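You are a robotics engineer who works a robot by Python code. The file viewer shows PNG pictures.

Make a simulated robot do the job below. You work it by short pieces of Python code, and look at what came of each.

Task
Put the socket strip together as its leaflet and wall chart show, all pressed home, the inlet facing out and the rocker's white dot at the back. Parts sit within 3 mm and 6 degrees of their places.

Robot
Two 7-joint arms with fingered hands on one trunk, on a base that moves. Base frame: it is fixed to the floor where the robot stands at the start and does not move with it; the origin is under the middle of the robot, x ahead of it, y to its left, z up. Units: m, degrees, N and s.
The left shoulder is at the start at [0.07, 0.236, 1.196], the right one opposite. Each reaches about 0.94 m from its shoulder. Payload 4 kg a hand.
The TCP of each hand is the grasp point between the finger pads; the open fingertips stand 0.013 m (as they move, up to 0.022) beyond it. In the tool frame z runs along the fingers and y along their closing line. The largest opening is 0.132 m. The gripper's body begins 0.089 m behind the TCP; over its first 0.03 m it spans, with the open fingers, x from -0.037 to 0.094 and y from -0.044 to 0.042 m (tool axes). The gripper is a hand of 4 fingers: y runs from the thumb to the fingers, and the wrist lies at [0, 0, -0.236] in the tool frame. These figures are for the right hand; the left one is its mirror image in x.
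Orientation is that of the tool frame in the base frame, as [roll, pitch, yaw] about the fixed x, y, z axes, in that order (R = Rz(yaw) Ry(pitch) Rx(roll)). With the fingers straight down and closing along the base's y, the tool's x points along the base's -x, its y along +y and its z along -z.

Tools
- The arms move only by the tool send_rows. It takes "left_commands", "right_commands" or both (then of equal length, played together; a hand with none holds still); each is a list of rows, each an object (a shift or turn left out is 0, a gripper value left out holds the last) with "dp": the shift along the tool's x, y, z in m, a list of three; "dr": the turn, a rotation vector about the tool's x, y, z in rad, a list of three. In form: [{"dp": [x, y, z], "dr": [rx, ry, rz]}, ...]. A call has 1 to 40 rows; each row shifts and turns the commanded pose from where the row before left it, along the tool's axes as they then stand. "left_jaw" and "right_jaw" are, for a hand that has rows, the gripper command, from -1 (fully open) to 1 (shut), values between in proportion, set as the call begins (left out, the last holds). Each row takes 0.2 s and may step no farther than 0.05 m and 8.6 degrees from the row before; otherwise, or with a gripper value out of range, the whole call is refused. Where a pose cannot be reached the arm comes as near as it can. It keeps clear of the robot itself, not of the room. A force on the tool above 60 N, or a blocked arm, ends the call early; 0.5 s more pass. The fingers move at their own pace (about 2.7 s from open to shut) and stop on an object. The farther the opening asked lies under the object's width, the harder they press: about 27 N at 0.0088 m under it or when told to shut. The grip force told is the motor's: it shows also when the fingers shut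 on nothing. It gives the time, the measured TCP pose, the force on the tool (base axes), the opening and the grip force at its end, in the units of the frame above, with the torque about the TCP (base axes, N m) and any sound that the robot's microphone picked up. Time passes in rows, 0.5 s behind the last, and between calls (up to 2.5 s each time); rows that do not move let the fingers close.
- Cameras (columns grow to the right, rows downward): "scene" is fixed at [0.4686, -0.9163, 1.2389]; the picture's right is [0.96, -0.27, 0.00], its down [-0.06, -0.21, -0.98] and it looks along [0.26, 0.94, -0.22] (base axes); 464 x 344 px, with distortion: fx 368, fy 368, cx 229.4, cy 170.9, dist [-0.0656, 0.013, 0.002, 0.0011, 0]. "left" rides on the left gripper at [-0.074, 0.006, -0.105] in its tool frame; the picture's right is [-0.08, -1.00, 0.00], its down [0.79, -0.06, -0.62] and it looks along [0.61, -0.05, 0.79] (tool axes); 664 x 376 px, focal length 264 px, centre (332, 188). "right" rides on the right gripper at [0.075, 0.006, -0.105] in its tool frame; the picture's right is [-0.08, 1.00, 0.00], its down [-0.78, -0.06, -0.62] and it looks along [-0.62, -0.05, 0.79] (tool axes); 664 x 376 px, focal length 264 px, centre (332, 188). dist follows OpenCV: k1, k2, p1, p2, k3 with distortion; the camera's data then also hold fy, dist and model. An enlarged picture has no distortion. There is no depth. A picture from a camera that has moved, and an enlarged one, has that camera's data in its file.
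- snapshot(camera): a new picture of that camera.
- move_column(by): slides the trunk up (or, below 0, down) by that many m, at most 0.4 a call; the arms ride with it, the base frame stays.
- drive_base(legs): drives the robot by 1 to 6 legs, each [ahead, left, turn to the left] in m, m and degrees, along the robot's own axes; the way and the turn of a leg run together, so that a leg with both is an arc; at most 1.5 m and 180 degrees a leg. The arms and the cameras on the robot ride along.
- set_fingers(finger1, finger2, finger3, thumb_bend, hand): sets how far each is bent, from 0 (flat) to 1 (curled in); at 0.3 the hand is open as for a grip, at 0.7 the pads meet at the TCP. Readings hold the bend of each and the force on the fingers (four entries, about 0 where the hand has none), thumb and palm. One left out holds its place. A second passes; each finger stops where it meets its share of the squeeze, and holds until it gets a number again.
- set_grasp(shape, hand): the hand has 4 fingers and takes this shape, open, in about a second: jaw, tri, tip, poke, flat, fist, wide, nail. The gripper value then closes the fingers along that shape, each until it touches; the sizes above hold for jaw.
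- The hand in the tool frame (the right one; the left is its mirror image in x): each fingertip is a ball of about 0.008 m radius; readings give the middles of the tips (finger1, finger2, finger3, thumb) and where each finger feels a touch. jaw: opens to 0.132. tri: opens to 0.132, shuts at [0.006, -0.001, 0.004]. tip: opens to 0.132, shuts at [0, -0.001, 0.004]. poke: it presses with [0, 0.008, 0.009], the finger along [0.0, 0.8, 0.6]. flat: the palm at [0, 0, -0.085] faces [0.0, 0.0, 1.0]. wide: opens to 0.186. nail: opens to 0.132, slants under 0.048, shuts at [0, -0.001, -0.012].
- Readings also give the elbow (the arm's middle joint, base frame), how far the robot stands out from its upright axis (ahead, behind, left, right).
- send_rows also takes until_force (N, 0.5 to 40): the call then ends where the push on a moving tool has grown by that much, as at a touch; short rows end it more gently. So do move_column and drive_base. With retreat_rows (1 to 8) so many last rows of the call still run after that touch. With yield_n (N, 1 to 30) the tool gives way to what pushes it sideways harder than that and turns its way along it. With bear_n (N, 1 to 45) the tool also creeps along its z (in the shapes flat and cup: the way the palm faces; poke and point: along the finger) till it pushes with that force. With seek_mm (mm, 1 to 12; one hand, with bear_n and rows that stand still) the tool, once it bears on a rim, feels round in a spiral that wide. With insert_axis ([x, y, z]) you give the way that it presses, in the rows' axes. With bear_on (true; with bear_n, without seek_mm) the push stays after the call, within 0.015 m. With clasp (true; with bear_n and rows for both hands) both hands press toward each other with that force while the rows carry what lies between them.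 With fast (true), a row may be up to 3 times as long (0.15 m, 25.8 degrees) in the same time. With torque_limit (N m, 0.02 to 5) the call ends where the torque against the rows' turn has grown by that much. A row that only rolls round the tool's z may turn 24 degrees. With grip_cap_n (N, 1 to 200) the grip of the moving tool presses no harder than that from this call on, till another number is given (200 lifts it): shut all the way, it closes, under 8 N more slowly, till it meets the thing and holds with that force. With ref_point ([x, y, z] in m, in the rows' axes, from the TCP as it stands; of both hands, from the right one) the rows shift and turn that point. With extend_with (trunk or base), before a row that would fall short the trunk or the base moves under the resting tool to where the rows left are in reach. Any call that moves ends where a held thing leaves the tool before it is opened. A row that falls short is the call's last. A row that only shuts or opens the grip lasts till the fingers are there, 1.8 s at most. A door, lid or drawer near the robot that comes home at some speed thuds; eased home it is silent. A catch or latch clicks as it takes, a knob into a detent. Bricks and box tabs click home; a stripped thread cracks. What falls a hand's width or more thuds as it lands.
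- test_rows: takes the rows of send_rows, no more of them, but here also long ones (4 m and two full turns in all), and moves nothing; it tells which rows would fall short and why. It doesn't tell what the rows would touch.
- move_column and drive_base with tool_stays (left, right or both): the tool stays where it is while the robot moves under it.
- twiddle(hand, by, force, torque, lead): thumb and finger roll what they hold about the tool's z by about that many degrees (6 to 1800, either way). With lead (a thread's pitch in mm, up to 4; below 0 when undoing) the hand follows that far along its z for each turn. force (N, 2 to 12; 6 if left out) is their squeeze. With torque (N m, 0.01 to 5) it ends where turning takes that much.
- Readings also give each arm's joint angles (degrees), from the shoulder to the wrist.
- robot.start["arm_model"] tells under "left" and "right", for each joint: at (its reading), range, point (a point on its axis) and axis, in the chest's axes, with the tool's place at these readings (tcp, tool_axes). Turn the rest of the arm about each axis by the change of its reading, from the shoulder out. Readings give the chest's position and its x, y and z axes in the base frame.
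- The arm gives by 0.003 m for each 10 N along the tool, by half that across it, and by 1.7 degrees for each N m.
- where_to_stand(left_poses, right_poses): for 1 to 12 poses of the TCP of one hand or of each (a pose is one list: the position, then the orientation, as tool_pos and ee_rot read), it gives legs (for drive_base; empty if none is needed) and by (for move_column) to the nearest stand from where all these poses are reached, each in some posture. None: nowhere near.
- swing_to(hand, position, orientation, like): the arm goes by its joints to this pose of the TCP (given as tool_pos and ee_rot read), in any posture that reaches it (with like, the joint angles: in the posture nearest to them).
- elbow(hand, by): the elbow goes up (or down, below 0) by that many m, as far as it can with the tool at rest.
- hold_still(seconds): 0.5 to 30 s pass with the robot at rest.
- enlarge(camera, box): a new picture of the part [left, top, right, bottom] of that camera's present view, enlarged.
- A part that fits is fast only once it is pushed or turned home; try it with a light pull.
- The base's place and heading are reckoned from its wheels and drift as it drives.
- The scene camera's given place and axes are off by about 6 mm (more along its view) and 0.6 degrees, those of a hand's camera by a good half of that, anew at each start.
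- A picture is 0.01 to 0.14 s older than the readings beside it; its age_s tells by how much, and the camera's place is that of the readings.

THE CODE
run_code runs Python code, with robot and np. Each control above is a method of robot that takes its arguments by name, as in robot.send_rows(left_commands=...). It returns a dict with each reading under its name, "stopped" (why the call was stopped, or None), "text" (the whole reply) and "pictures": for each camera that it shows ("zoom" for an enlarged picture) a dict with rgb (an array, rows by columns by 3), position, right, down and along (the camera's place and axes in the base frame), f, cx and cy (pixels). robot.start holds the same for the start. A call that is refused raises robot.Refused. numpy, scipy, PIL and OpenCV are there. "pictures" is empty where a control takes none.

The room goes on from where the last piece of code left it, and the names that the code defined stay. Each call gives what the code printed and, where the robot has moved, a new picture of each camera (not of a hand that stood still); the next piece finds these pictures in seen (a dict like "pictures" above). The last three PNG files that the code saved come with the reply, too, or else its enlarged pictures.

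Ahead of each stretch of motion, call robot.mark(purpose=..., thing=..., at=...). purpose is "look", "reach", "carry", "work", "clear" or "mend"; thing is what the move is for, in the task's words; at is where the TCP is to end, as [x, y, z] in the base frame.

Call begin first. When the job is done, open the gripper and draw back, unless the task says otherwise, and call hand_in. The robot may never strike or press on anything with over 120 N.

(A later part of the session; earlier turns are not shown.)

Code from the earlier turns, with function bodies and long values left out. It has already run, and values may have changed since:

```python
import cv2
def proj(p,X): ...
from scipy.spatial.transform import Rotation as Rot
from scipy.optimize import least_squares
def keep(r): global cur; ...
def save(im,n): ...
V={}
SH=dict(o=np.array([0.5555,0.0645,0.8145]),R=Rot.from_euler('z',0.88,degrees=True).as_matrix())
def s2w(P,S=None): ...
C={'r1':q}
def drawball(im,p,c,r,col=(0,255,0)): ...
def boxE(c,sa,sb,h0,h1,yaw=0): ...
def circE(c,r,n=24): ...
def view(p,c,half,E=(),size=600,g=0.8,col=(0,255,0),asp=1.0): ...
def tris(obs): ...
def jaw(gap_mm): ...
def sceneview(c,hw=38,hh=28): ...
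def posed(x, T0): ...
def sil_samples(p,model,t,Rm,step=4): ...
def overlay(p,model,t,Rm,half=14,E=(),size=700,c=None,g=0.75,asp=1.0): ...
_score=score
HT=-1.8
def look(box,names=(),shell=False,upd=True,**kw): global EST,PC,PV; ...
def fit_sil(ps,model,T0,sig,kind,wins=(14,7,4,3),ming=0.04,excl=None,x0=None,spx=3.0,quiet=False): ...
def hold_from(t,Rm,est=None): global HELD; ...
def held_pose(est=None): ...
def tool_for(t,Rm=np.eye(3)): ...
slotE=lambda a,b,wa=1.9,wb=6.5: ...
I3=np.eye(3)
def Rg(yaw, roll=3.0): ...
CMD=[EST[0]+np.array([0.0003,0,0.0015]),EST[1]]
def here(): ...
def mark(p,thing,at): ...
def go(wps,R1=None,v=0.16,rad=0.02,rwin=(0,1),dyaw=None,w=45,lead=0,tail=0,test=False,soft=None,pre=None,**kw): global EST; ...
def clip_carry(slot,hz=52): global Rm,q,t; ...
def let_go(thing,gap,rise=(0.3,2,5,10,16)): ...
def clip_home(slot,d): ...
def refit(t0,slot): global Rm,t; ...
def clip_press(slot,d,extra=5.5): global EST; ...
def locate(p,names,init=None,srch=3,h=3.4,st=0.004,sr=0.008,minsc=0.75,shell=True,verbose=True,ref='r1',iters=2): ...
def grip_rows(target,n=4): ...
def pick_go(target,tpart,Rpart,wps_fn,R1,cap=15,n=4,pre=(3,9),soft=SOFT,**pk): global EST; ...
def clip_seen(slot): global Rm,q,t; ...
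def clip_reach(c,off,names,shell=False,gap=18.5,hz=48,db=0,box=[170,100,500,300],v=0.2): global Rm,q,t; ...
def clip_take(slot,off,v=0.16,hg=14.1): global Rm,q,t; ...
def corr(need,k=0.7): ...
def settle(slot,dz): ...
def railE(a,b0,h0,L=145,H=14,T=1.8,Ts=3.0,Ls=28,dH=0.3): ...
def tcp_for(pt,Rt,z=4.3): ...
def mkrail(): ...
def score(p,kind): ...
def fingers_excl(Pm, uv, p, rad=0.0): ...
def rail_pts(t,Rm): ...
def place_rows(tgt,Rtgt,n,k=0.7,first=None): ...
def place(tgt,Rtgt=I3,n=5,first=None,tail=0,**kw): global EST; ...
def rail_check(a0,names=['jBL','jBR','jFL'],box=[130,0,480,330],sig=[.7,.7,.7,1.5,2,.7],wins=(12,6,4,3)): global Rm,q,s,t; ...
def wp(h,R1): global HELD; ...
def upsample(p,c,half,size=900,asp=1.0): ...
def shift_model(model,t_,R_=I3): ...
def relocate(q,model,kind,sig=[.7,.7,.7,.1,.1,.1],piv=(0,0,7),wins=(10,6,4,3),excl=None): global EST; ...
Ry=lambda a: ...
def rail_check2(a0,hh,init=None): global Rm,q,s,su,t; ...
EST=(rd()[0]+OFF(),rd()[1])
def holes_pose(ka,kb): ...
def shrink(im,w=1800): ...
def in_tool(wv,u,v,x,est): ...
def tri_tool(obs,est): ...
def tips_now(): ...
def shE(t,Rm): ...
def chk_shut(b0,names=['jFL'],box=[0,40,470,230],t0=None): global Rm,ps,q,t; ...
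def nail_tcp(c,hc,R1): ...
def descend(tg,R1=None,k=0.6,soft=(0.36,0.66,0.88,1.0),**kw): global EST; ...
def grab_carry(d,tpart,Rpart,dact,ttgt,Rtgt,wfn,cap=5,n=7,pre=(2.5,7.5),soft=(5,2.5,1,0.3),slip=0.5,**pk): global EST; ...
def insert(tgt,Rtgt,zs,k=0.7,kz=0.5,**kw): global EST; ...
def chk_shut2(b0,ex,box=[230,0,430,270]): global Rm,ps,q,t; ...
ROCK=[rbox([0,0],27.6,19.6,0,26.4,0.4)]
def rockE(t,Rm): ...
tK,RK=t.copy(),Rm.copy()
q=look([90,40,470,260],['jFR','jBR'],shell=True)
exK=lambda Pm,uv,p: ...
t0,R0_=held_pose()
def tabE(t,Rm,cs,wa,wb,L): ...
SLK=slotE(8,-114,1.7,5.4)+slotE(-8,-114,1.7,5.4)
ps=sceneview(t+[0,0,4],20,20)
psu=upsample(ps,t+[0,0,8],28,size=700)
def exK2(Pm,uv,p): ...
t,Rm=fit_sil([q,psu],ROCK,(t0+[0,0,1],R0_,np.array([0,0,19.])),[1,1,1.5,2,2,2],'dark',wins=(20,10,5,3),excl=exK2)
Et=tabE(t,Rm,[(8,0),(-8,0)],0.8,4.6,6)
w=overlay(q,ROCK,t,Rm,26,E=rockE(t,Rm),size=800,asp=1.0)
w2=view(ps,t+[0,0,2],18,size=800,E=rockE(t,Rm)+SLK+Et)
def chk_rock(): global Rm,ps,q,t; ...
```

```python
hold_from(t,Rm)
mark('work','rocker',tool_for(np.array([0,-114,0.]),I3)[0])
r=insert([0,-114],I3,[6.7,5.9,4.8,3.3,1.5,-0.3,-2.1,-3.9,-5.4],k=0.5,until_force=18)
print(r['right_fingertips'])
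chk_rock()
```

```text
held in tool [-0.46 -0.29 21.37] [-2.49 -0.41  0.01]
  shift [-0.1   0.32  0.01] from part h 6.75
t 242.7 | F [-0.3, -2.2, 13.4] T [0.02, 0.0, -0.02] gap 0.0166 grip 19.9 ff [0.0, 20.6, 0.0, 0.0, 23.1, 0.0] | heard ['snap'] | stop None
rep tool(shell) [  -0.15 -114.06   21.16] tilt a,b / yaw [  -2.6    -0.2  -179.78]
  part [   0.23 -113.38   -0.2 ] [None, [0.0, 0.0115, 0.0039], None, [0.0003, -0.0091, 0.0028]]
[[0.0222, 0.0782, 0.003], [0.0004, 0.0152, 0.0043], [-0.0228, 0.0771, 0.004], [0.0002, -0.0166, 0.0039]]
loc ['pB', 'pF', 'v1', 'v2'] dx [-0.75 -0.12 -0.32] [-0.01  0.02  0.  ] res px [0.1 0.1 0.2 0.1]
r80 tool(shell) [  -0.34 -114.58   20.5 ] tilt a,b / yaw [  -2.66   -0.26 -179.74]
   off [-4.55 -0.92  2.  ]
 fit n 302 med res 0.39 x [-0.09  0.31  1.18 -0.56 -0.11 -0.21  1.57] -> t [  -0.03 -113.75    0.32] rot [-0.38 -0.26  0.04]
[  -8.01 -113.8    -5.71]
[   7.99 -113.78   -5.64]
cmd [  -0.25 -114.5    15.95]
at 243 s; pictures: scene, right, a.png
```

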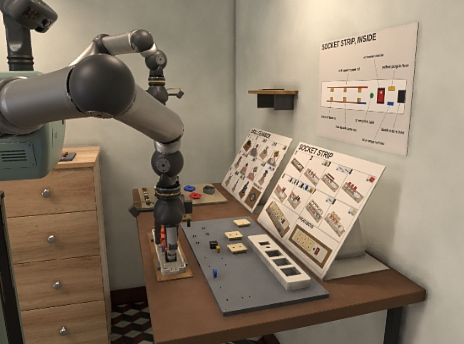

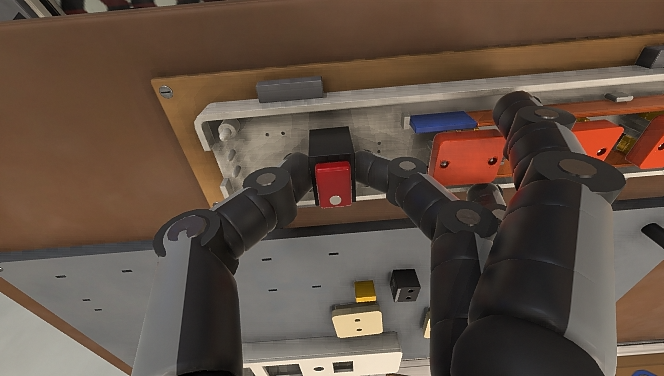

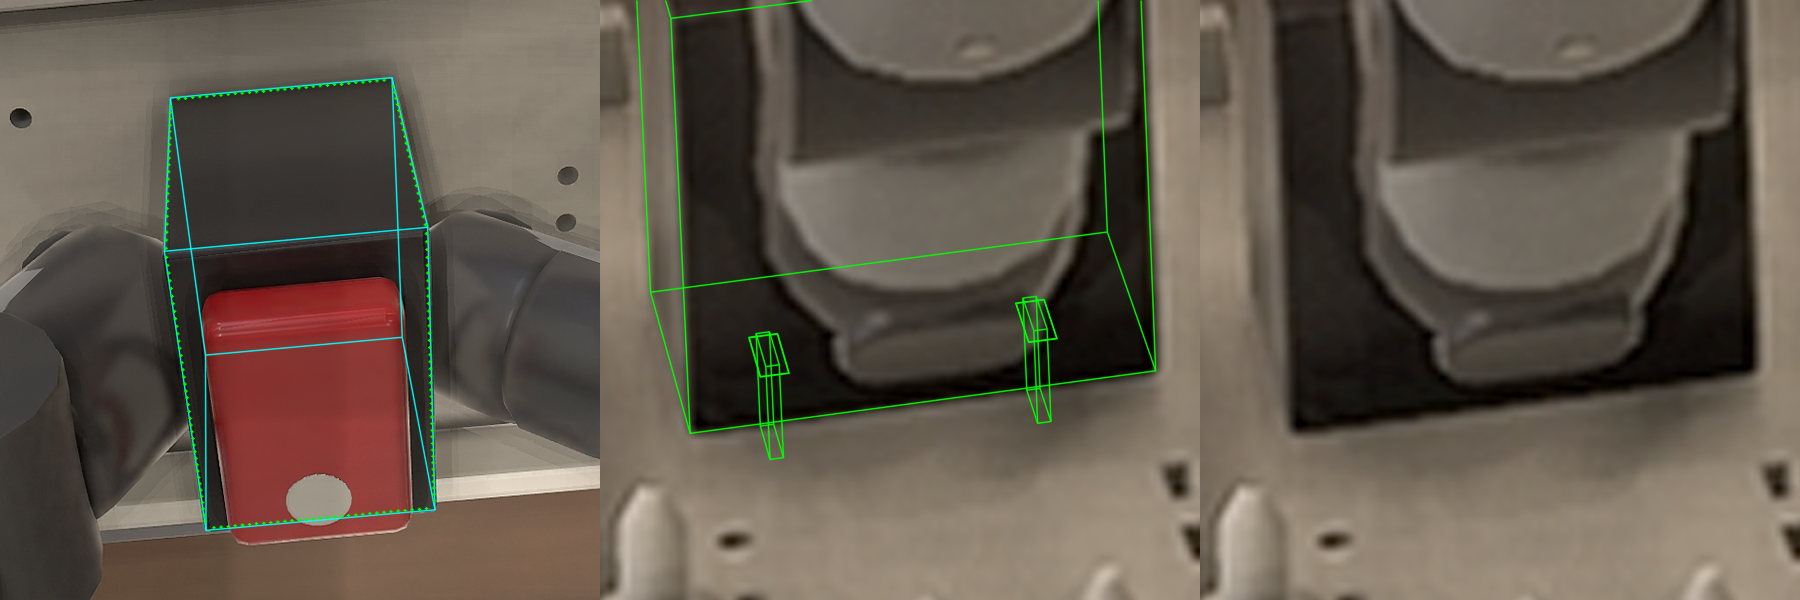

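```python
r=let_go('rocker',28,rise=(3.5,5,9,18,28,36)); print(r['right_fingertips'],here())
ks=['r62','l1','r37','r42']
ims=[]
for k in ks:
    try: ims.append(view(C[k] if k in C else V[k],[88,118,14],24,size=480,asp=0.8)['rgb'])
    except Exception as e: print(k,e)
psP=sceneview([88,118,14],14,14); ims.append(view(psP,[88,118,14],24,size=480,asp=0.8)['rgb'])
save(np.hstack(ims),'a.png'); print(np.hstack(ims).shape)
```

```text
t 244.4 | F [-0.3, 0.8, -0.3] T [0.02, -0.01, 0.0] gap 0.0283 grip 0.0 ff [0.0, 0.0, 0.0, 0.0, 0.1, 0.1] | heard [] | stop None
[[0.0223, 0.0984, -0.0087], [0.0003, 0.0217, 0.0053], [-0.0235, 0.0993, -0.0088], [0.0004, -0.0234, 0.0042]] [  -0.2471 -114.5014   51.9451]
(480, 1920, 3)
at 244 s; pictures: scene, right, a.png
```

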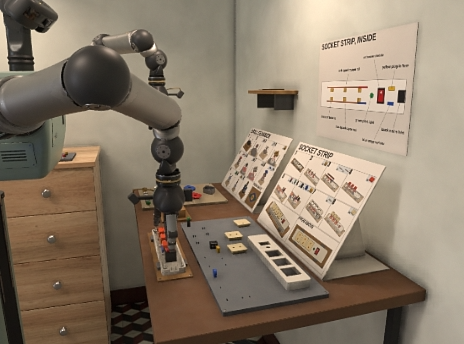

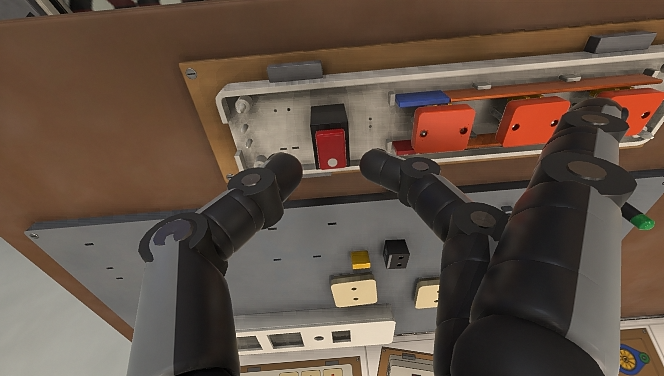

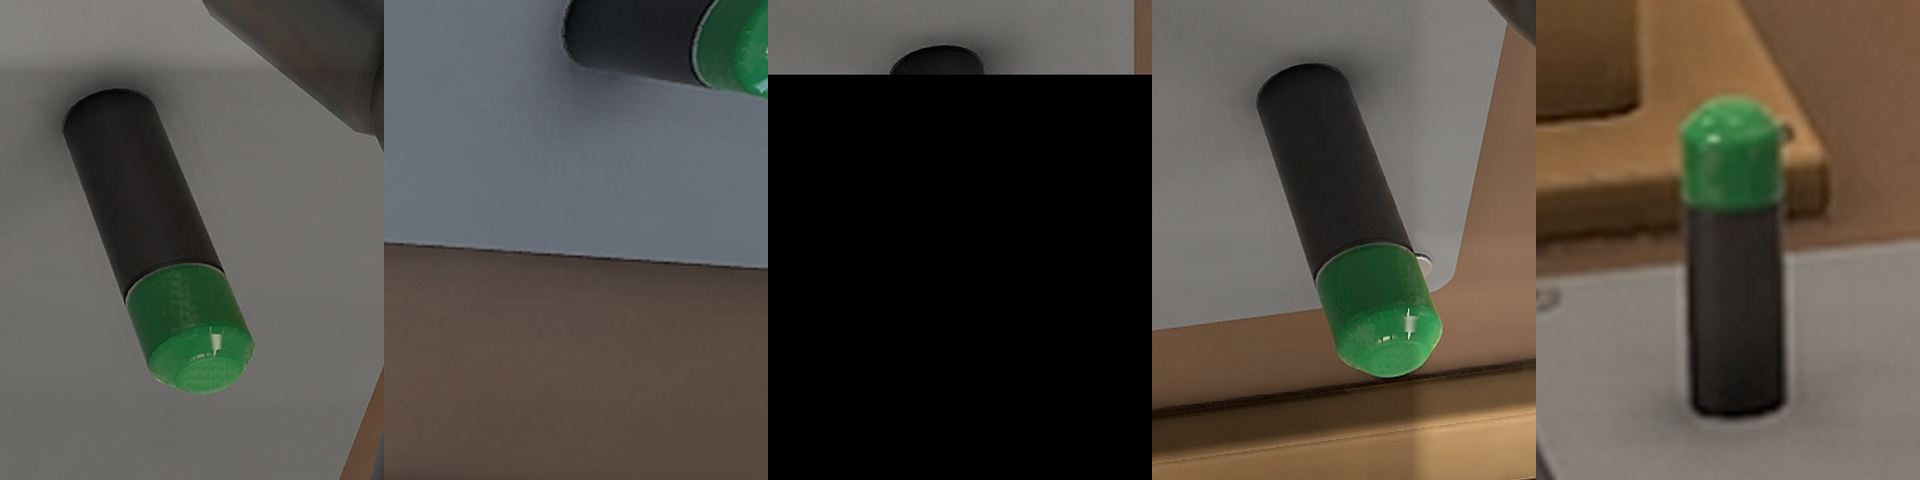

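```python
wa=view(C['r62'],[88,118,14],24,size=480,asp=0.8); wb=view(C['r42'],[88,118,14],24,size=480,asp=0.8); wc=view(psP,[88,118,14],24,size=480,asp=0.8)
print('top',tris([(wa,210,375),(wc,1733-1536,106)]),tris([(wb,1393-1152,359),(wc,1733-1536,106)]),tris([(wa,210,375),(wb,1393-1152,359)]))
def cyl(c,r,h0,h1,e=0.3,n=24):
    a=np.linspace(0,2*np.pi,n,endpoint=False); return (np.array([[c[0]+(r-e)*np.cos(x),c[1]+(r-e)*np.sin(x),h] for x in a for h in(h0+e,h1-e)]),e)
PIL=[cyl([0,0],4.8,0,22)]
exP=lambda Pm,uv,p:(Pm[:,2]>19)
t,Rm=fit_sil([wa,wb,wc],PIL,(np.array([88,118,HT]),I3,np.array([0,0,0.])),[3,3,.2,2,2,.01],'dark',wins=(30,15,8,4),excl=exP)
E=[(a@Rm.T+t,b@Rm.T+t) for a,b in circE([0,0,0],4.8)+circE([0,0,22],4.8)+circE([0,0,28],4.8)+circE([0,0,30],2.8)]
save(np.hstack([view(p_,[88,118,14],24,size=600,asp=0.8,E=E,g=1,col=(255,0,255))['rgb'] for p_ in(wa,wb,wc)]),'a.png')
```

```text
top (array([ 88.21, 114.73,  29.05]), np.float64(0.33)) (array([ 88.29, 114.75,  29.18]), np.float64(0.04)) (array([ 88.22, 114.78,  28.99]), np.float64(0.27))
 fit n 291 med res 0.40 x [ 0.07 -3.51  0.03  0.01 -0.05 -0.    1.33] -> t [ 88.07 114.49  -1.77] rot [ 0.01 -0.05 -0.  ]
at 244 s; pictures: a.png
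```

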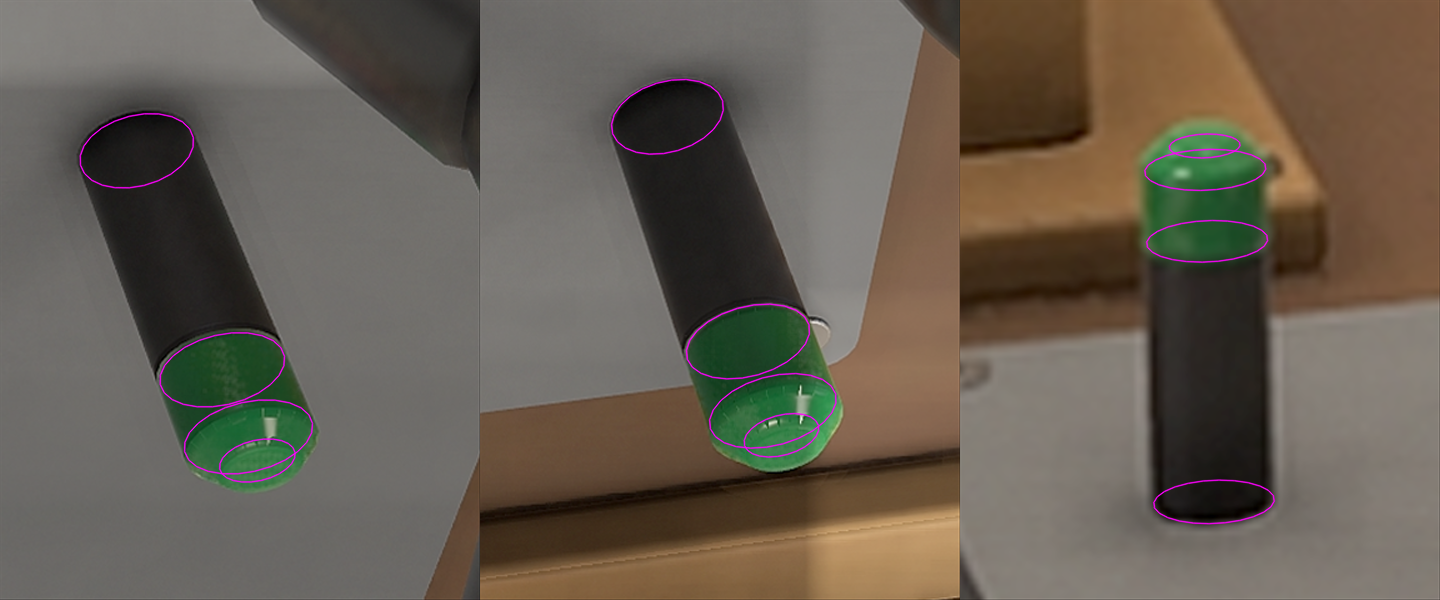

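```python
PIL=[cyl([0,0],4.95,0,22)]
tP=np.array([88.1,114.5,HT]); R1=Rg(270,1.8)
tg=tcp_for([tP[0]-0.5,tP[1],HT+20.5],R1,4.5); print(tg)
mark('reach','pilot light',tg)
h=here()
r=go([h+[8,30,4],[tg[0]-3,tg[1]-8,54],tg+[0,0,22],tg],R1,v=0.2,rad=0.03,right_jaw=jaw(20),rwin=(0.02,0.8),soft=(5,2,0.5))
print(r['right_fingertips'],r['right_bend'],r.get('right_touch'))
q=look([230,60,430,220],[],shell=False,upd=False); tips_now()
ps=sceneview(tP+[0,0,14],17,15); psu=upsample(ps,tP+[0,0,14],28,size=700)
exP2=lambda Pm,uv,p:(Pm[:,2]>11)
q=relocate(q,shift_model(PIL,tP),'dark',sig=[1.5,1.5,.5,.1,.1,.1],piv=tP,wins=(30,15,8,4),excl=lambda Pm,uv,p:(Pm[:,2]>19)|fingers_excl(Pm,uv,p)); tips_now()
def pilE(t,Rm): return [(a@Rm.T+t,b@Rm.T+t) for a,b in circE([0,0,0],4.95)+circE([0,0,22],4.95)+circE([0,0,29],4.95)+circE([0,0,31],2.8)]
w=view(q,tP+[0,0,18],24,size=700,asp=1.3,E=pilE(tP,I3),col=(255,0,255)); w2=view(ps,tP+[0,0,18],24,size=700,asp=1.3,E=pilE(tP,I3),col=(255,0,255))
for ww in(w,w2):
    for j,rr in((1,0.0081),(3,0.0097)): drawball(ww['rgb'],ww,EST[0]+EST[1]@np.array(cur['right_fingertips'][j]),rr)
save(np.hstack([w['rgb'],w2['rgb']]),'a.png'); print(here())
```

```text
[ 87.7413 114.5     23.1978]
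t 250.0 | F [0.0, 0.2, -0.4] T [-0.04, -0.03, -0.01] gap 0.0194 grip 0.1 ff [0.0, 0.1, 0.0, 0.1, 0.0, 0.0] | heard [] | stop None
rep tool(shell) [ 87.16 113.53  22.81] tilt a,b / yaw [ -2.     0.2  -90.18]
[[0.0223, 0.0984, -0.0087], [-0.0006, 0.0176, 0.0049], [-0.0232, 0.1032, -0.0123], [0.0, -0.0197, 0.0043]] [0.04, 0.64, 0.01, 0.65] None
no landmarks
r81 tool(shell) [ 87.44 114.16  23.24] tilt a,b / yaw [ -1.98   0.08 -90.32]
   off [-4.39 -0.24  1.71]
tips f1,f2,f3,th [-10.7  92.4  35.3] [ 69.7 114.9  19. ] [-15.1 137.9  39.1] [107.  114.1  18.3]
 fit n 74 med res 0.56 x [ 0.06 -0.36  0.18  0.   -0.   -0.    7.58] -> t [ 0.05 -0.36  0.17] rot [ 0. -0. -0.]
reloc tool(shell) [ 87.39 114.53  23.06] tilt a,b / yaw [ -1.98   0.08 -90.32]
tips f1,f2,f3,th [-10.8  92.8  35.1] [ 69.6 115.2  18.8] [-15.2 138.3  39. ] [106.9 114.4  18.1]
[ 87.7413 114.5     23.1978]
at 250 s; pictures: scene, right, a.png
```

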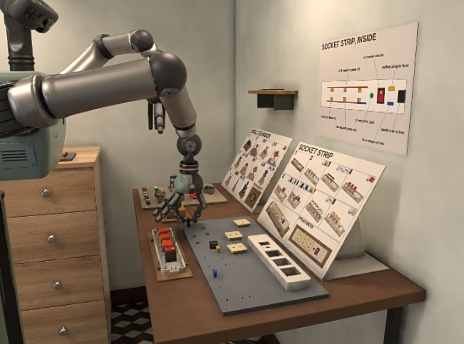

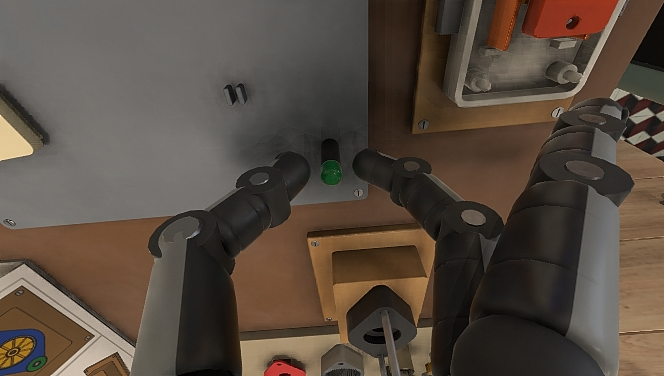

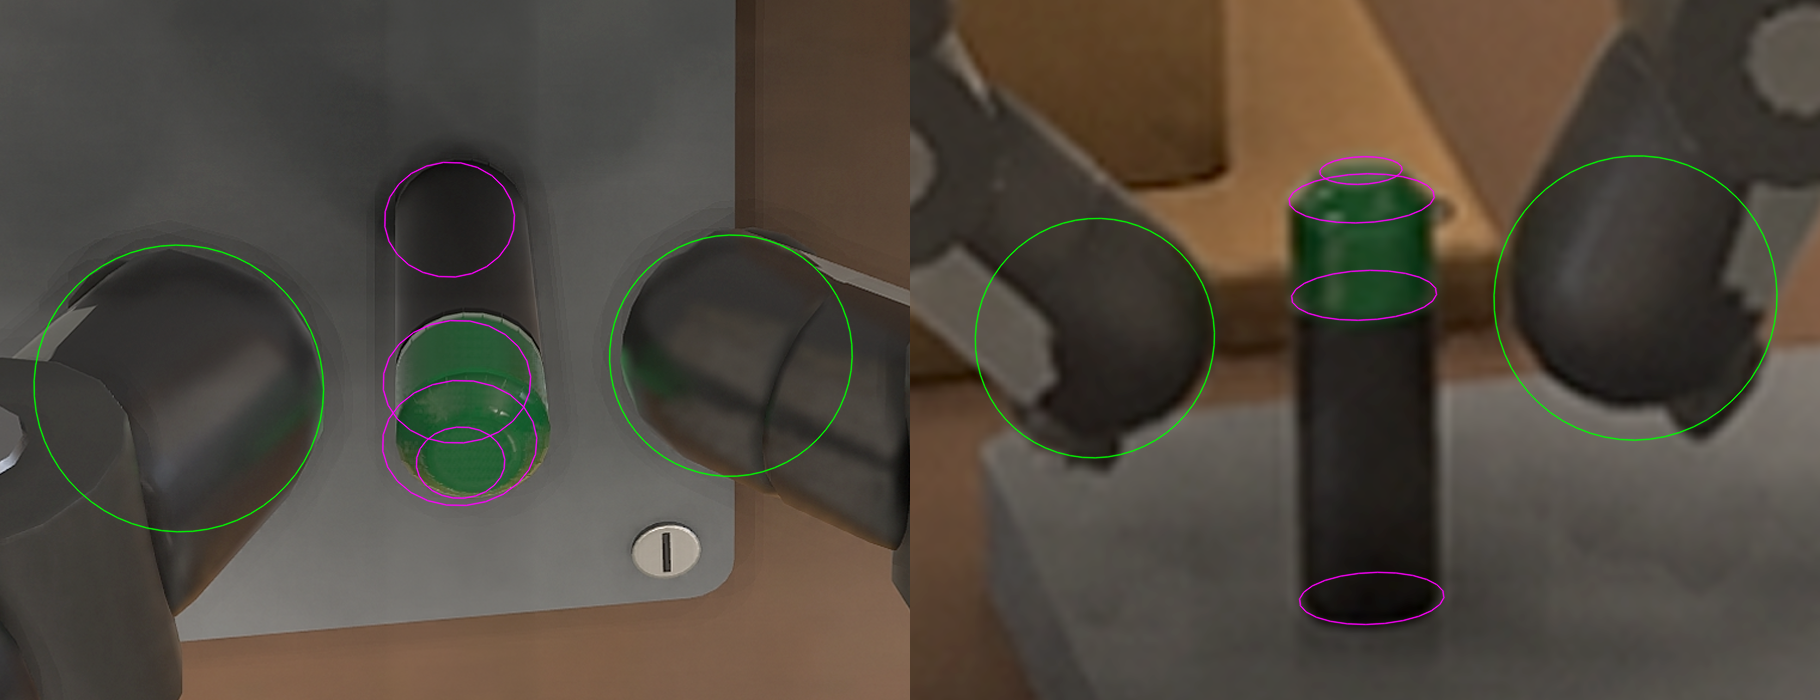

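```python
q=look([290,90,590,220],['tFL','jBL','jFL'],shell=False); tips_now()
w=view(q,tP+[0,0,18],24,size=700,asp=1.3,E=pilE(tP,I3),col=(255,0,255)); w2=view(ps,tP+[0,0,18],24,size=700,asp=1.3,E=pilE(tP,I3),col=(255,0,255))
for ww in(w,w2):
    for j,rr in((1,0.0081),(3,0.0097)): drawball(ww['rgb'],ww,EST[0]+EST[1]@np.array(cur['right_fingertips'][j]),rr)
save(np.hstack([w['rgb'],w2['rgb']]),'a.png'); print(here())
```

```text
loc ['tFL', 'jBL', 'jFL'] dx [-0.73  0.21 -0.15] [ 0.08 -0.04 -0.05] res px [0.3 0.8 0.3]
r82 tool(shell) [ 88.11 114.33  23.57] tilt a,b / yaw [ -2.03   0.17 -90.34]
   off [-3.72 -0.07  2.04]
tips f1,f2,f3,th [-10.   92.6  35.7] [ 70.4 115.   19.3] [-14.4 138.1  39.6] [107.6 114.2  18.6]
[ 87.7413 114.5     23.1978]
at 250 s; pictures: a.png
```

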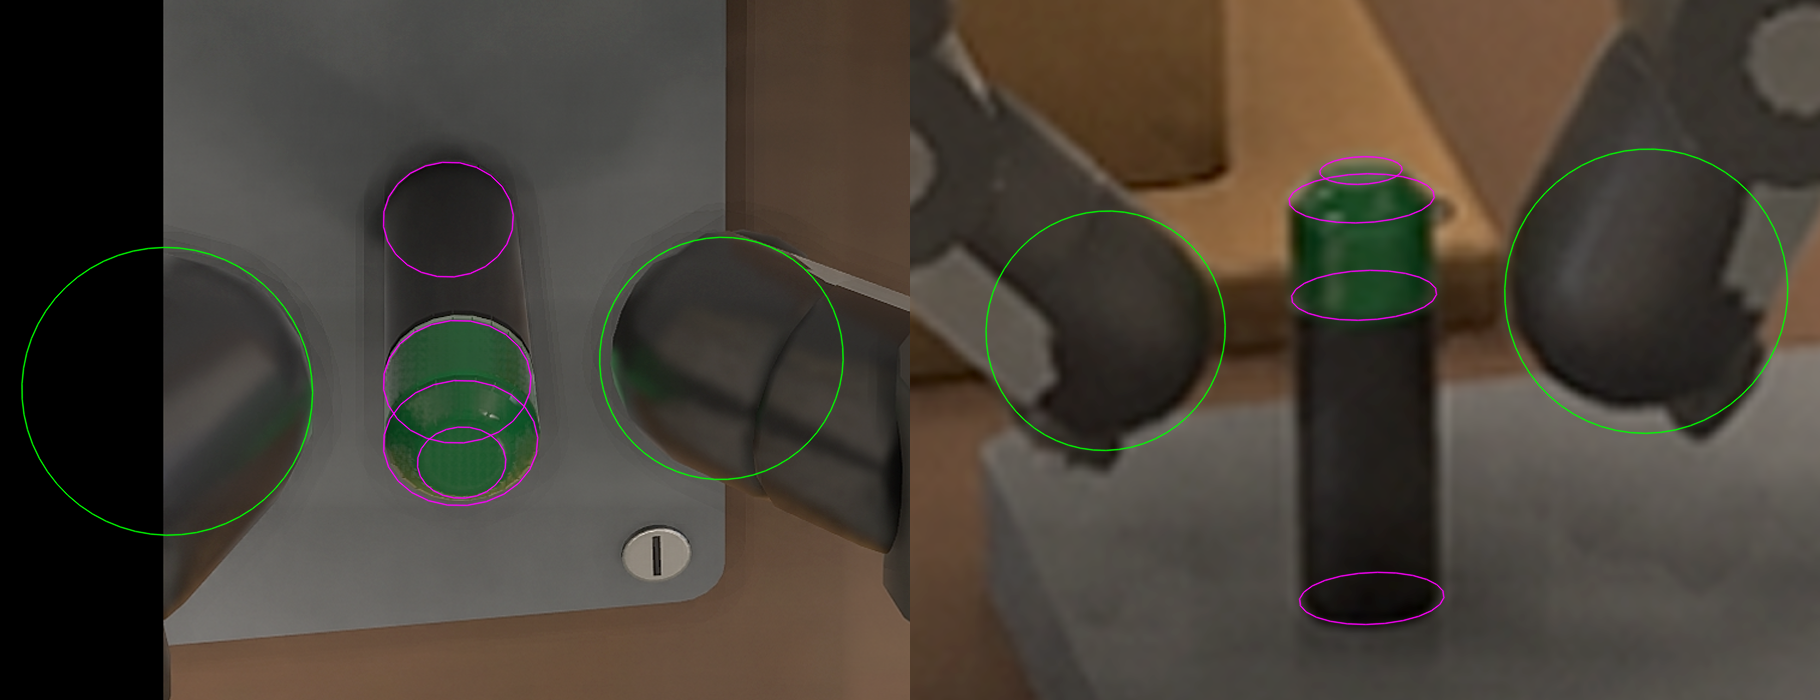

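```python
mark('carry','pilot light',[0,-88,25])
r=grab_carry([0.1,0,0],tP+[0,-0.1,0],I3,[0,0,-0.1],[0,-88,10.0],I3,lambda h,g:[h+[0,-3,38],g+[2,8,27]],cap=13,n=4,pre=(3,9),slip=0,v=0.18,rad=0.018,rwin=(0.1,0.8),w=45)
q=look([250,0,420,230],[],shell=True); tips_now()
PILG=[(np.vstack([cyl([0,0],4.95,22,29)[0],cyl([0,0],2.9,30,31)[0]]),0.3)]
t0,R0_=held_pose(); ps=sceneview(t0+[0,0,10],17,17)
HOL=circE([2.5,-88,0],0.8)+circE([-2.5,-88,0],0.8)
def pinE(t,Rm): return [(np.array([s,0,0.])@Rm.T+t,np.array([s,0,-6.])@Rm.T+t) for s in(-2.5,2.5)]
w=view(q,t0+[0,0,8],28,size=800,asp=1.0,E=pilE(t0,R0_)+HOL+pinE(t0,R0_),col=(255,0,255)); w2=view(ps,t0+[0,0,10],28,size=800,asp=1.0,E=pilE(t0,R0_)+HOL+pinE(t0,R0_),col=(255,0,255))
save(np.hstack([w['rgb'],w2['rgb']]),'a.png'); print(here(),t0)
pt=sceneview(tP,8,6); save(view(pt,tP,10,size=400,asp=1.4)['rgb'],'b.png')
```

```text
held in tool [ 0.   -0.88 25.25] [ -0.18  -2.03 -89.66]
21 rows; goal [  0.01 -88.07  35.27]
t 255.8 | F [0.1, -0.2, 0.0] T [0.05, 0.01, -0.03] gap 0.0051 grip 12.6 ff [0.1, 12.0, 0.0, 0.1, 12.1, 0.0] | heard [] | stop None
rep tool(shell) [ -0.94 -88.54  35.74] tilt a,b / yaw [ -2.4    0.4  -90.28]
  touch [None, [-0.0007, 0.0069, 0.0041], None, [0.0001, -0.0043, 0.0037]] [0.23, 0.68, 0.18, 0.69] [[0.023, 0.0813, 0.0029], [0.0003, 0.0102, 0.0048], [-0.023, 0.0834, 0.0018], [0.0003, -0.0111, 0.0028]]
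loc ['f1', 'f2', 'v1', 'v2'] dx [-0.24 -0.27 -0.21] [-0.03  0.02 -0.01] res px [0.7 0.4 0.3 0.4]
r83 tool(shell) [ -0.69 -88.99  35.54] tilt a,b / yaw [ -2.34   0.47 -90.36]
   off [-4.02 -0.55  1.69]
tips f1,f2,f3,th [ -82.2 -111.5   35.8] [-11.1 -89.2  31.2] [-84.  -65.5  37.3] [ 10.3 -89.3  32.3]
[  0.0125 -88.0692  35.2676] [ -0.8402 -88.7908  10.2707]
at 256 s; pictures: scene, right, a.png, b.png
```

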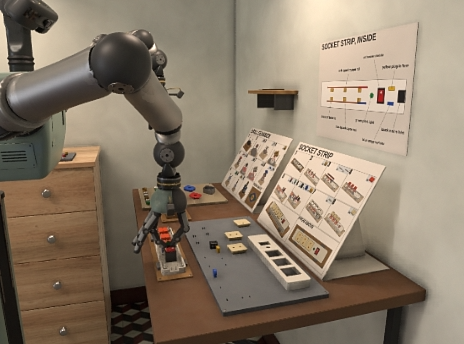

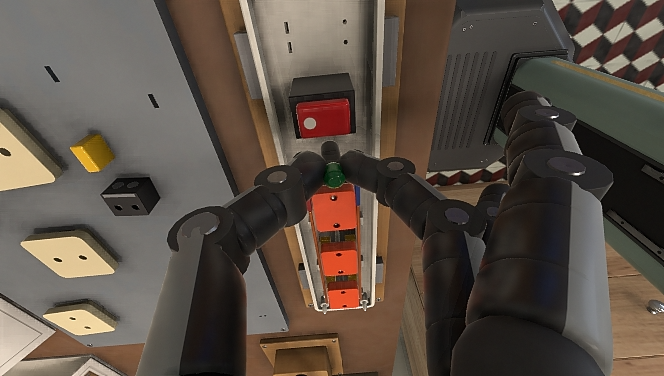

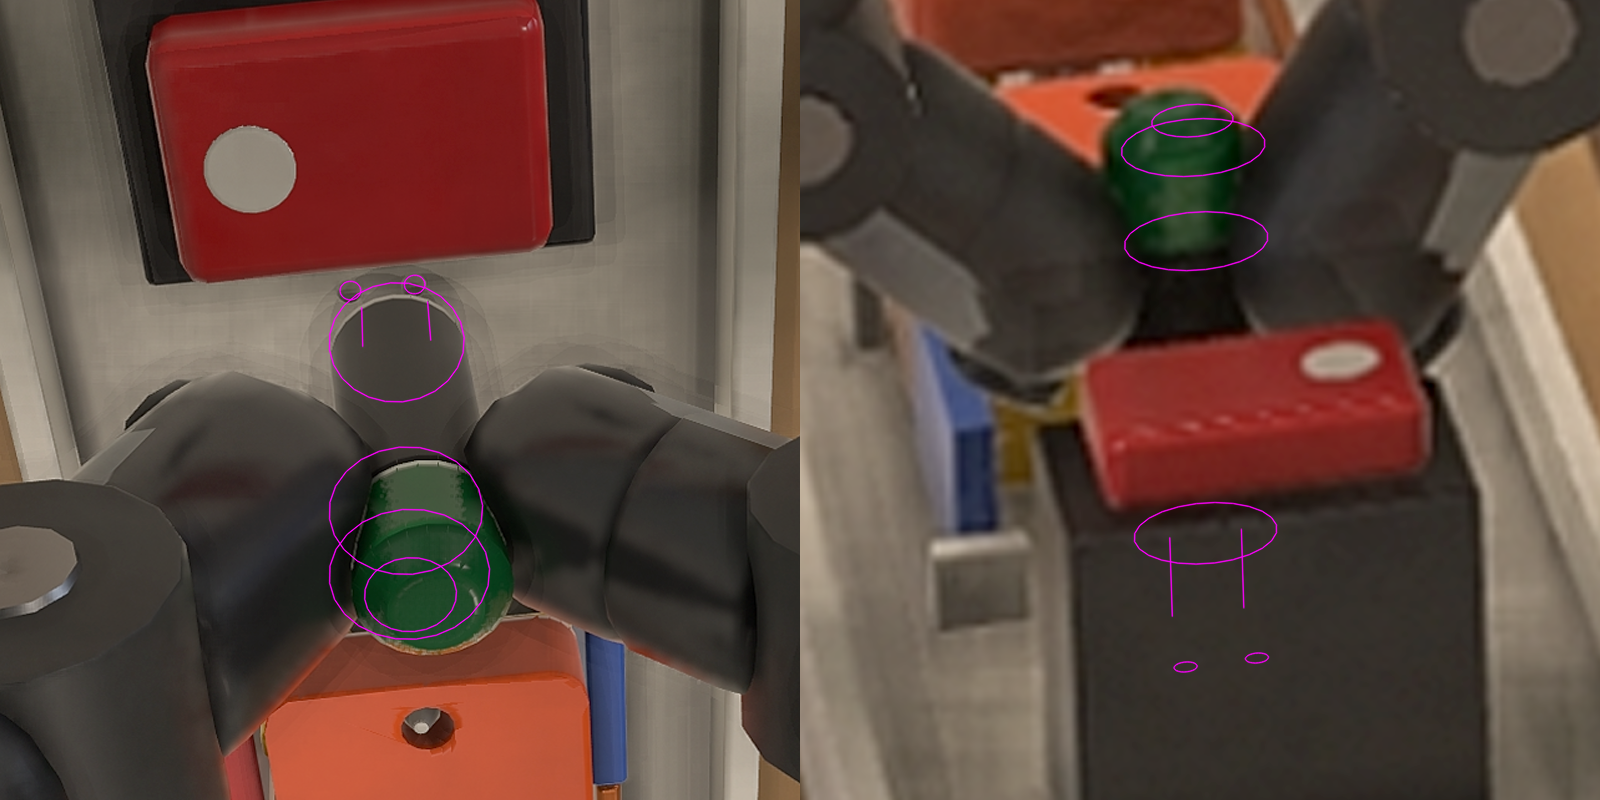

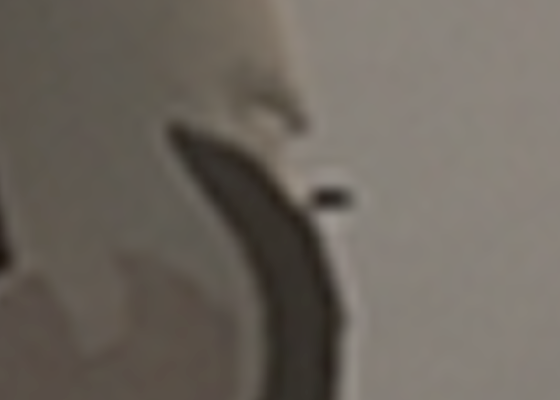

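```python
_score0=_score
def _score(p,kind):
    if kind=='green':
        f=p['rgb'].astype(np.float32); return np.clip((f[...,1]-(f[...,0]+f[...,2])/2)/(f.sum(2)+30)*3,-0.05,0.7)
    if kind=='yellow': return np.clip(_score0(p,'gold'),0,0.8)
    return _score0(p,kind)
def fit_multi(items,T0,sig,wins=(14,7,4,3),ming=0.03,spx=3.0,bsig=0.7,wts=None):
    Ss=[cv2.GaussianBlur(score(p,k),(0,0),0.7) for p,m,k,e in items]; n=len(items); x=np.zeros(6+n); sig=np.r_[np.array(sig,float),[bsig]*n]; wts=wts or [1]*n
    for win in wins:
        data=[]
        for i,((p,model,kind,excl),S) in enumerate(zip(items,Ss)):
            t,Rm=posed(x,T0); Pm,N,rp=sil_samples(p,model,t,Rm)
            uv=proj(p,s2w(Pm@Rm.T+t))+N*(rp+x[6+i])[:,None]
            ds=np.arange(-win,win+.01,0.5); qq=uv[:,None]+ds[None,:,None]*N[:,None]
            pr=cv2.remap(S,qq[...,0].astype(np.float32),qq[...,1].astype(np.float32),cv2.INTER_LINEAR)
            g=np.zeros_like(pr); g[:,1:-1]=pr[:,:-2]-pr[:,2:]
            gi=(g*np.exp(-(ds/win)**2*0.5)).argmax(1); gm=g[np.arange(len(gi)),gi]
            ok=(gm>ming)&(gi>1)&(gi<len(ds)-2)&(uv[:,0]>win)&(uv[:,1]>win)&(uv[:,0]<S.shape[1]-win)&(uv[:,1]<S.shape[0]-win)
            if excl is not None: ok&=~excl(Pm,uv,p)
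            gi=np.clip(gi,1,len(ds)-2); ar=np.arange(len(gi)); a_,b_,c_=g[ar,gi-1],g[ar,gi],g[ar,gi+1]
            off=ds[gi]+0.5*np.clip((a_-c_)/(2*(a_-2*b_+c_)-1e-9),-1,1)
            data.append((i,p,Pm[ok],N[ok],rp[ok],(uv+N*off[:,None])[ok]))
        def raws(x):
            t,Rm=posed(x,T0)
            return [(((proj(p,s2w(Pm@Rm.T+t))-E)*N).sum(1)+rp+x[6+i]) if len(Pm) else np.zeros(0) for i,p,Pm,N,rp,E in data]
        c=max(0.8,win/4)
        def f(x): return np.r_[np.concatenate([wt*np.sign(r)*c*np.sqrt(np.log1p((r/c)**2))/spx for r,wt in zip(raws(x),wts)]),x/sig]
        x=least_squares(f,x,x_scale=np.minimum(sig,1)).x
    t,Rm=posed(x,T0); rs=raws(x)
    print(' fit n',[len(r) for r in rs],'res',[round(float(np.median(np.abs(r))),2) if len(r) else None for r in rs],'x',x.round(2),'-> t',t.round(2),'rot',Rot.from_matrix(Rm).as_euler('xyz',degrees=True).round(2))
    return t,Rm
def fit_pil(t0,R0_,sig=[1.5,1.5,1.5,4,4,.01]):
    global t,Rm
    psu=upsample(ps,t0+[0,0,20],28,size=600)
    t,Rm=fit_multi([(q,PIL,'dark',lambda Pm,uv,p:Pm[:,2]>11),(q,PILG,'green',lambda Pm,uv,p:Pm[:,2]<26),(psu,PILG,'green',lambda Pm,uv,p:Pm[:,2]<26)],(t0,R0_,np.array([0,0,20.])),sig,wins=(28,16,8,4),ming=0.02)
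    E=pilE(t,Rm)+HOL+pinE(t,Rm)
    w=view(q,t+[0,0,10],20,size=800,asp=1.0,E=E,col=(255,0,255)); w2=view(ps,t+[0,0,14],24,size=800,asp=1.0,E=E,col=(255,0,255))
    save(np.hstack([w['rgb'],w2['rgb']]),'a.png')
    for s in(-2.5,2.5): print((Rm@np.array([s,0,-6.])+t).round(2))
fit_pil(t0+[0,0,1],Ry(-2.5)@R0_)
save(view(q,[0,-88,0],7,size=600,asp=1.4,g=0.7)['rgb'],'b.png')
```

```text
fit n [61, 44, 32] res [0.14, 0.7, 0.96] x [-0.12  0.5  -0.15  0.58 -0.21  0.   -0.1   0.08 -0.19] -> t [ -0.89 -88.09  11.13] rot [ 0.88 -2.41 -0.04]
[ -3.14 -88.     5.03]
[  1.86 -88.     5.24]
at 256 s; pictures: a.png, b.png
```

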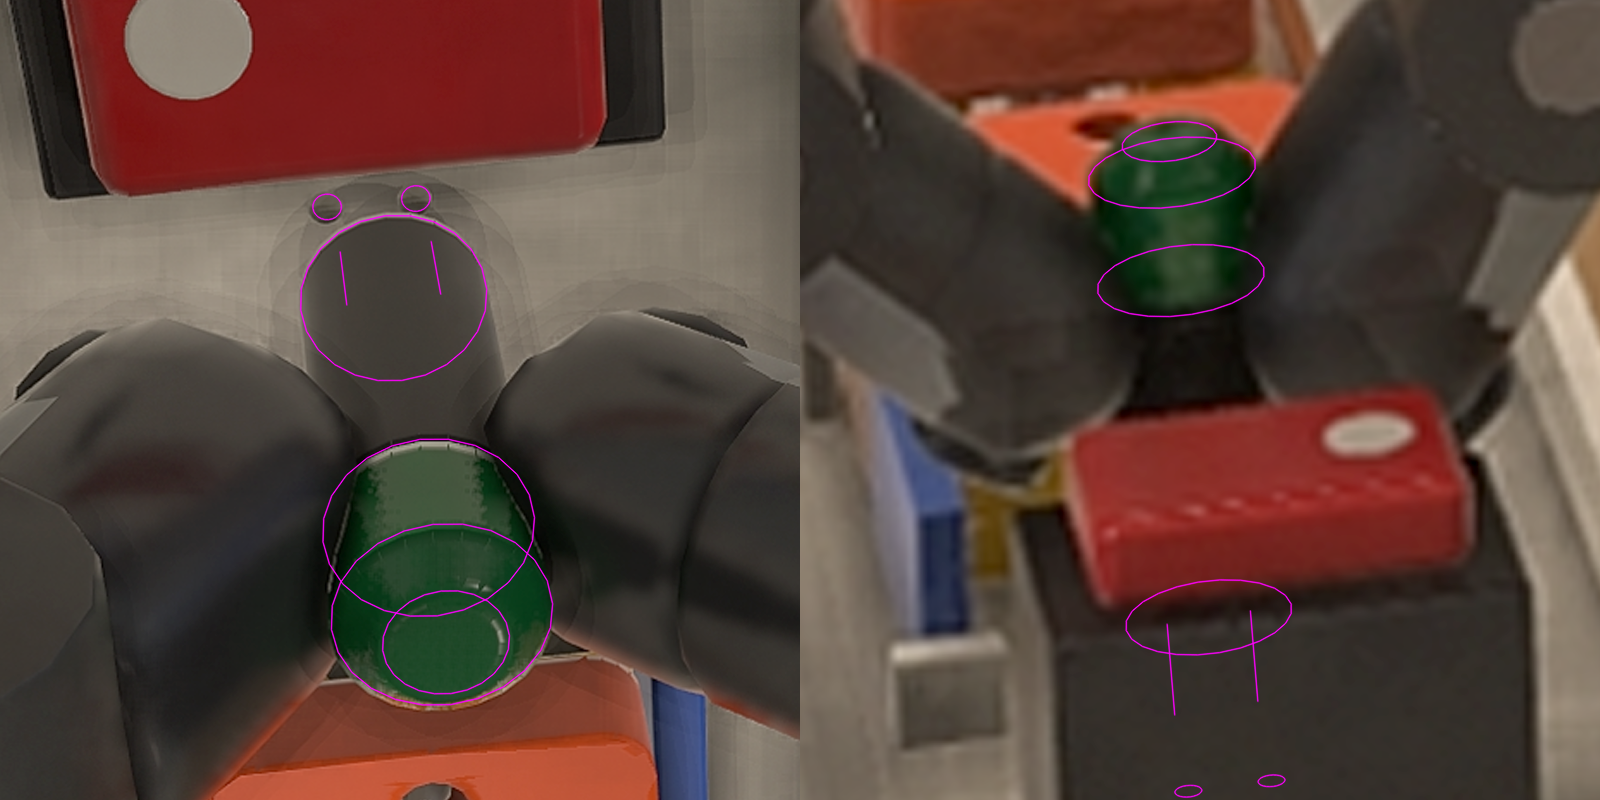

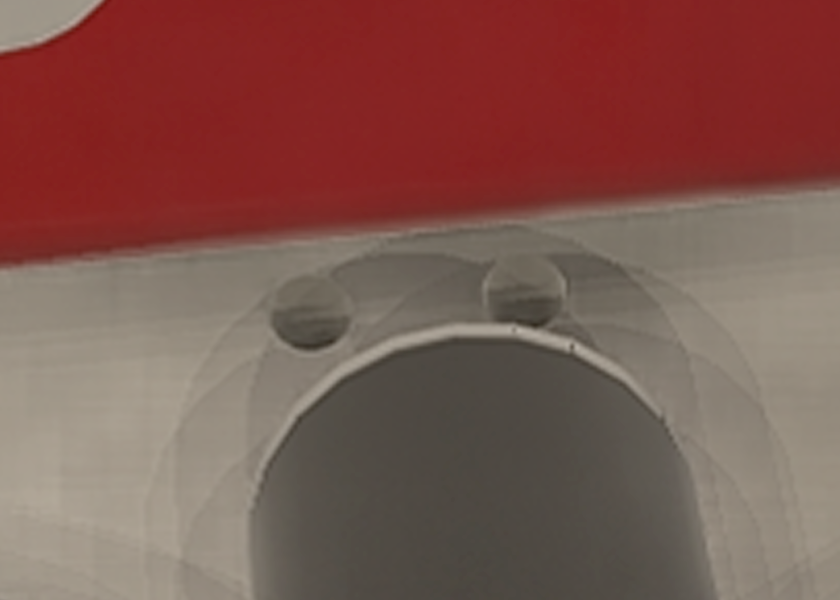

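```python
hold_from(t,Rm)
r=insert([0,-88],I3,[10.0,8.4,7.3,7.0],until_force=3)
def chk_pil():
    global q,ps
    q=look([250,0,420,230],[],shell=True); tips_now()
    t0,R0_=held_pose(); ps=sceneview(t0+[0,0,20],15,12); fit_pil(t0,R0_,sig=[.7,.7,.7,1.5,1.5,.01]); print('cmd',here().round(2))
chk_pil()
```

```text
held in tool [-0.7  -0.79 24.4 ] [  0.4   -4.74 -89.66]
  shift [ 1.42 -0.18  0.12] from part h 11.13
t 257.0 | F [0.0, -0.1, 0.4] T [0.01, 0.02, 0.0] gap 0.0051 grip 13.2 ff [0.1, 12.0, 0.1, 0.1, 11.9, 0.0] | heard [] | stop None
rep tool(shell) [  1.7  -89.02  31.78] tilt a,b / yaw [ -4.7   -0.4  -90.28]
  part [  0.49 -88.48   7.39] [None, [-0.0002, 0.0061, 0.0035], None, [-0.0007, -0.0036, 0.0035]]
loc ['f1', 'f2', 'v1', 'v2'] dx [-0.52 -0.2  -0.59] [-0.02  0.1  -0.14] res px [0.2 0.1 0.2 1. ]
r84 tool(shell) [  1.77 -88.61  32.05] tilt a,b / yaw [ -4.61  -0.38 -90.49]
   off [-3.52 -0.78  1.95]
tips f1,f2,f3,th [ -79.7 -110.9   35.8] [ -8.8 -88.8  28.1] [-81.3 -64.9  36.8] [ 12.6 -89.   28.4]
 fit n [63, 46, 29] res [0.32, 0.82, 0.98] x [ 0.01  0.29 -0.46 -0.25 -0.06 -0.   -0.47  0.22 -0.22] -> t [  0.64 -87.86   7.2 ] rot [-0.21 -0.19 -0.15]
[ -1.84 -87.87   1.19]
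[  3.16 -87.89   1.21]
cmd [  1.43 -88.25  31.25]
at 257 s; pictures: scene, right, a.png
```

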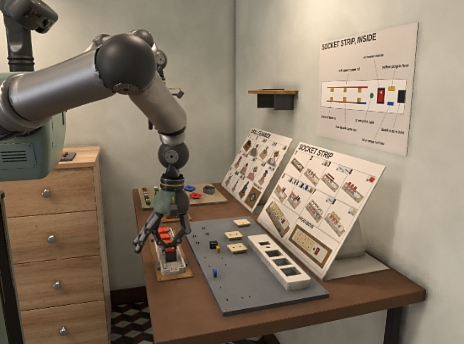

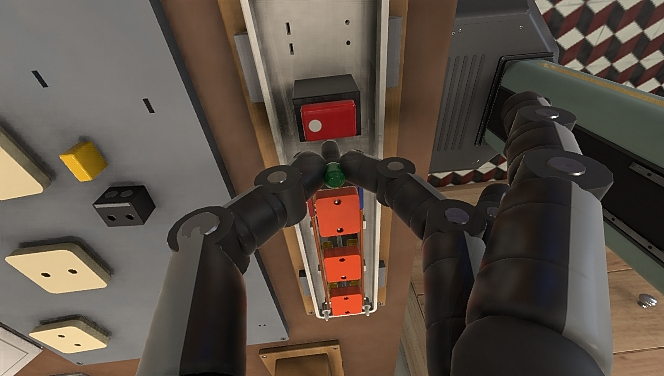

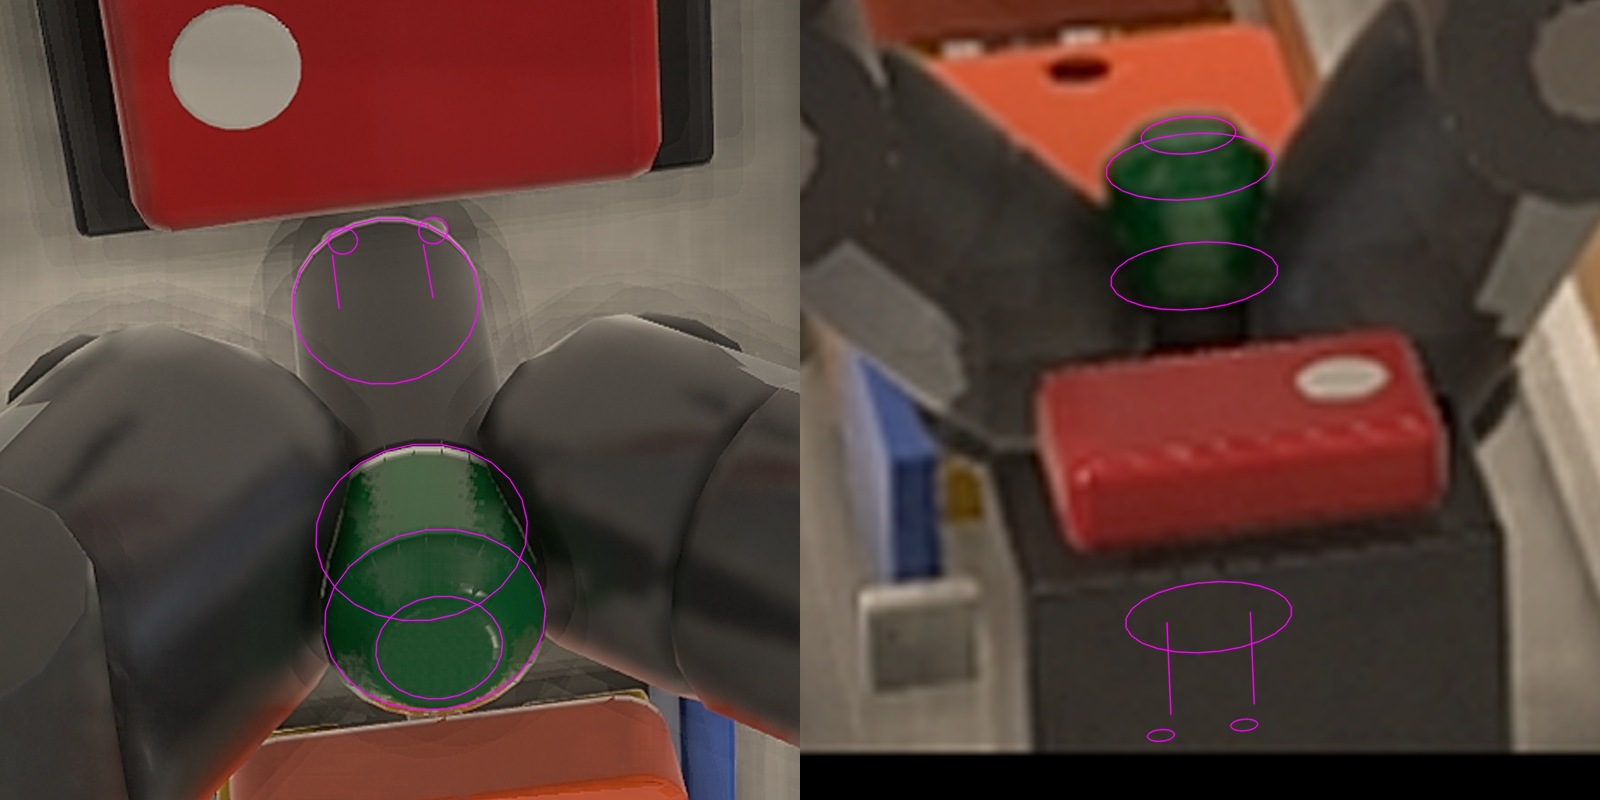

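```python
hold_from(t,Rm)
mark('work','pilot light',tool_for(np.array([0,-88,0.]),I3)[0])
r=insert([0.05,-88],I3,[7.1,6.4,5.6,4.7,3.8],k=0.5,until_force=4)
chk_pil()
```

```text
held in tool [-0.91 -0.86 24.86] [  0.15  -4.8  -89.66]
  shift [-0.33 -0.41  0.39] from part h 7.2
t 258.1 | F [-0.6, 0.6, 1.1] T [0.01, 0.01, -0.01] gap 0.0051 grip 13.0 ff [0.0, 12.1, 0.0, 0.0, 12.1, 0.0] | heard [] | stop None
rep tool(shell) [  0.67 -88.73  29.72] tilt a,b / yaw [ -4.6   -0.4  -90.38]
  part [ -0.46 -87.99   4.87] [None, [-0.0005, 0.0068, 0.0039], None, [-0.0003, -0.0036, 0.0035]]
loc ['f1', 'f2', 'v1', 'v2'] dx [-0.71  0.24 -1.22] [-0.01  0.07 -0.05] res px [0.1 0.4 0.3 0.9]
r85 tool(shell) [  1.6  -88.69  30.19] tilt a,b / yaw [ -4.73  -0.4  -90.5 ]
   off [-3.17 -0.95  2.85]
tips f1,f2,f3,th [ -79.9 -111.    34.2] [ -9.  -88.9  26.2] [-81.5 -64.9  35.1] [ 12.4 -89.1  26.5]
 fit n [61, 45, 32] res [0.31, 0.74, 1.45] x [-0.04  0.25 -0.11  0.82 -0.05  0.   -0.44  0.22 -0.27] -> t [  0.39 -87.41   5.24] rot [ 0.59 -0.11 -0.16]
[ -2.1  -87.34  -0.77]
[  2.9  -87.36  -0.76]
cmd [  1.1  -88.66  28.24]
at 258 s; pictures: scene, a.png
```

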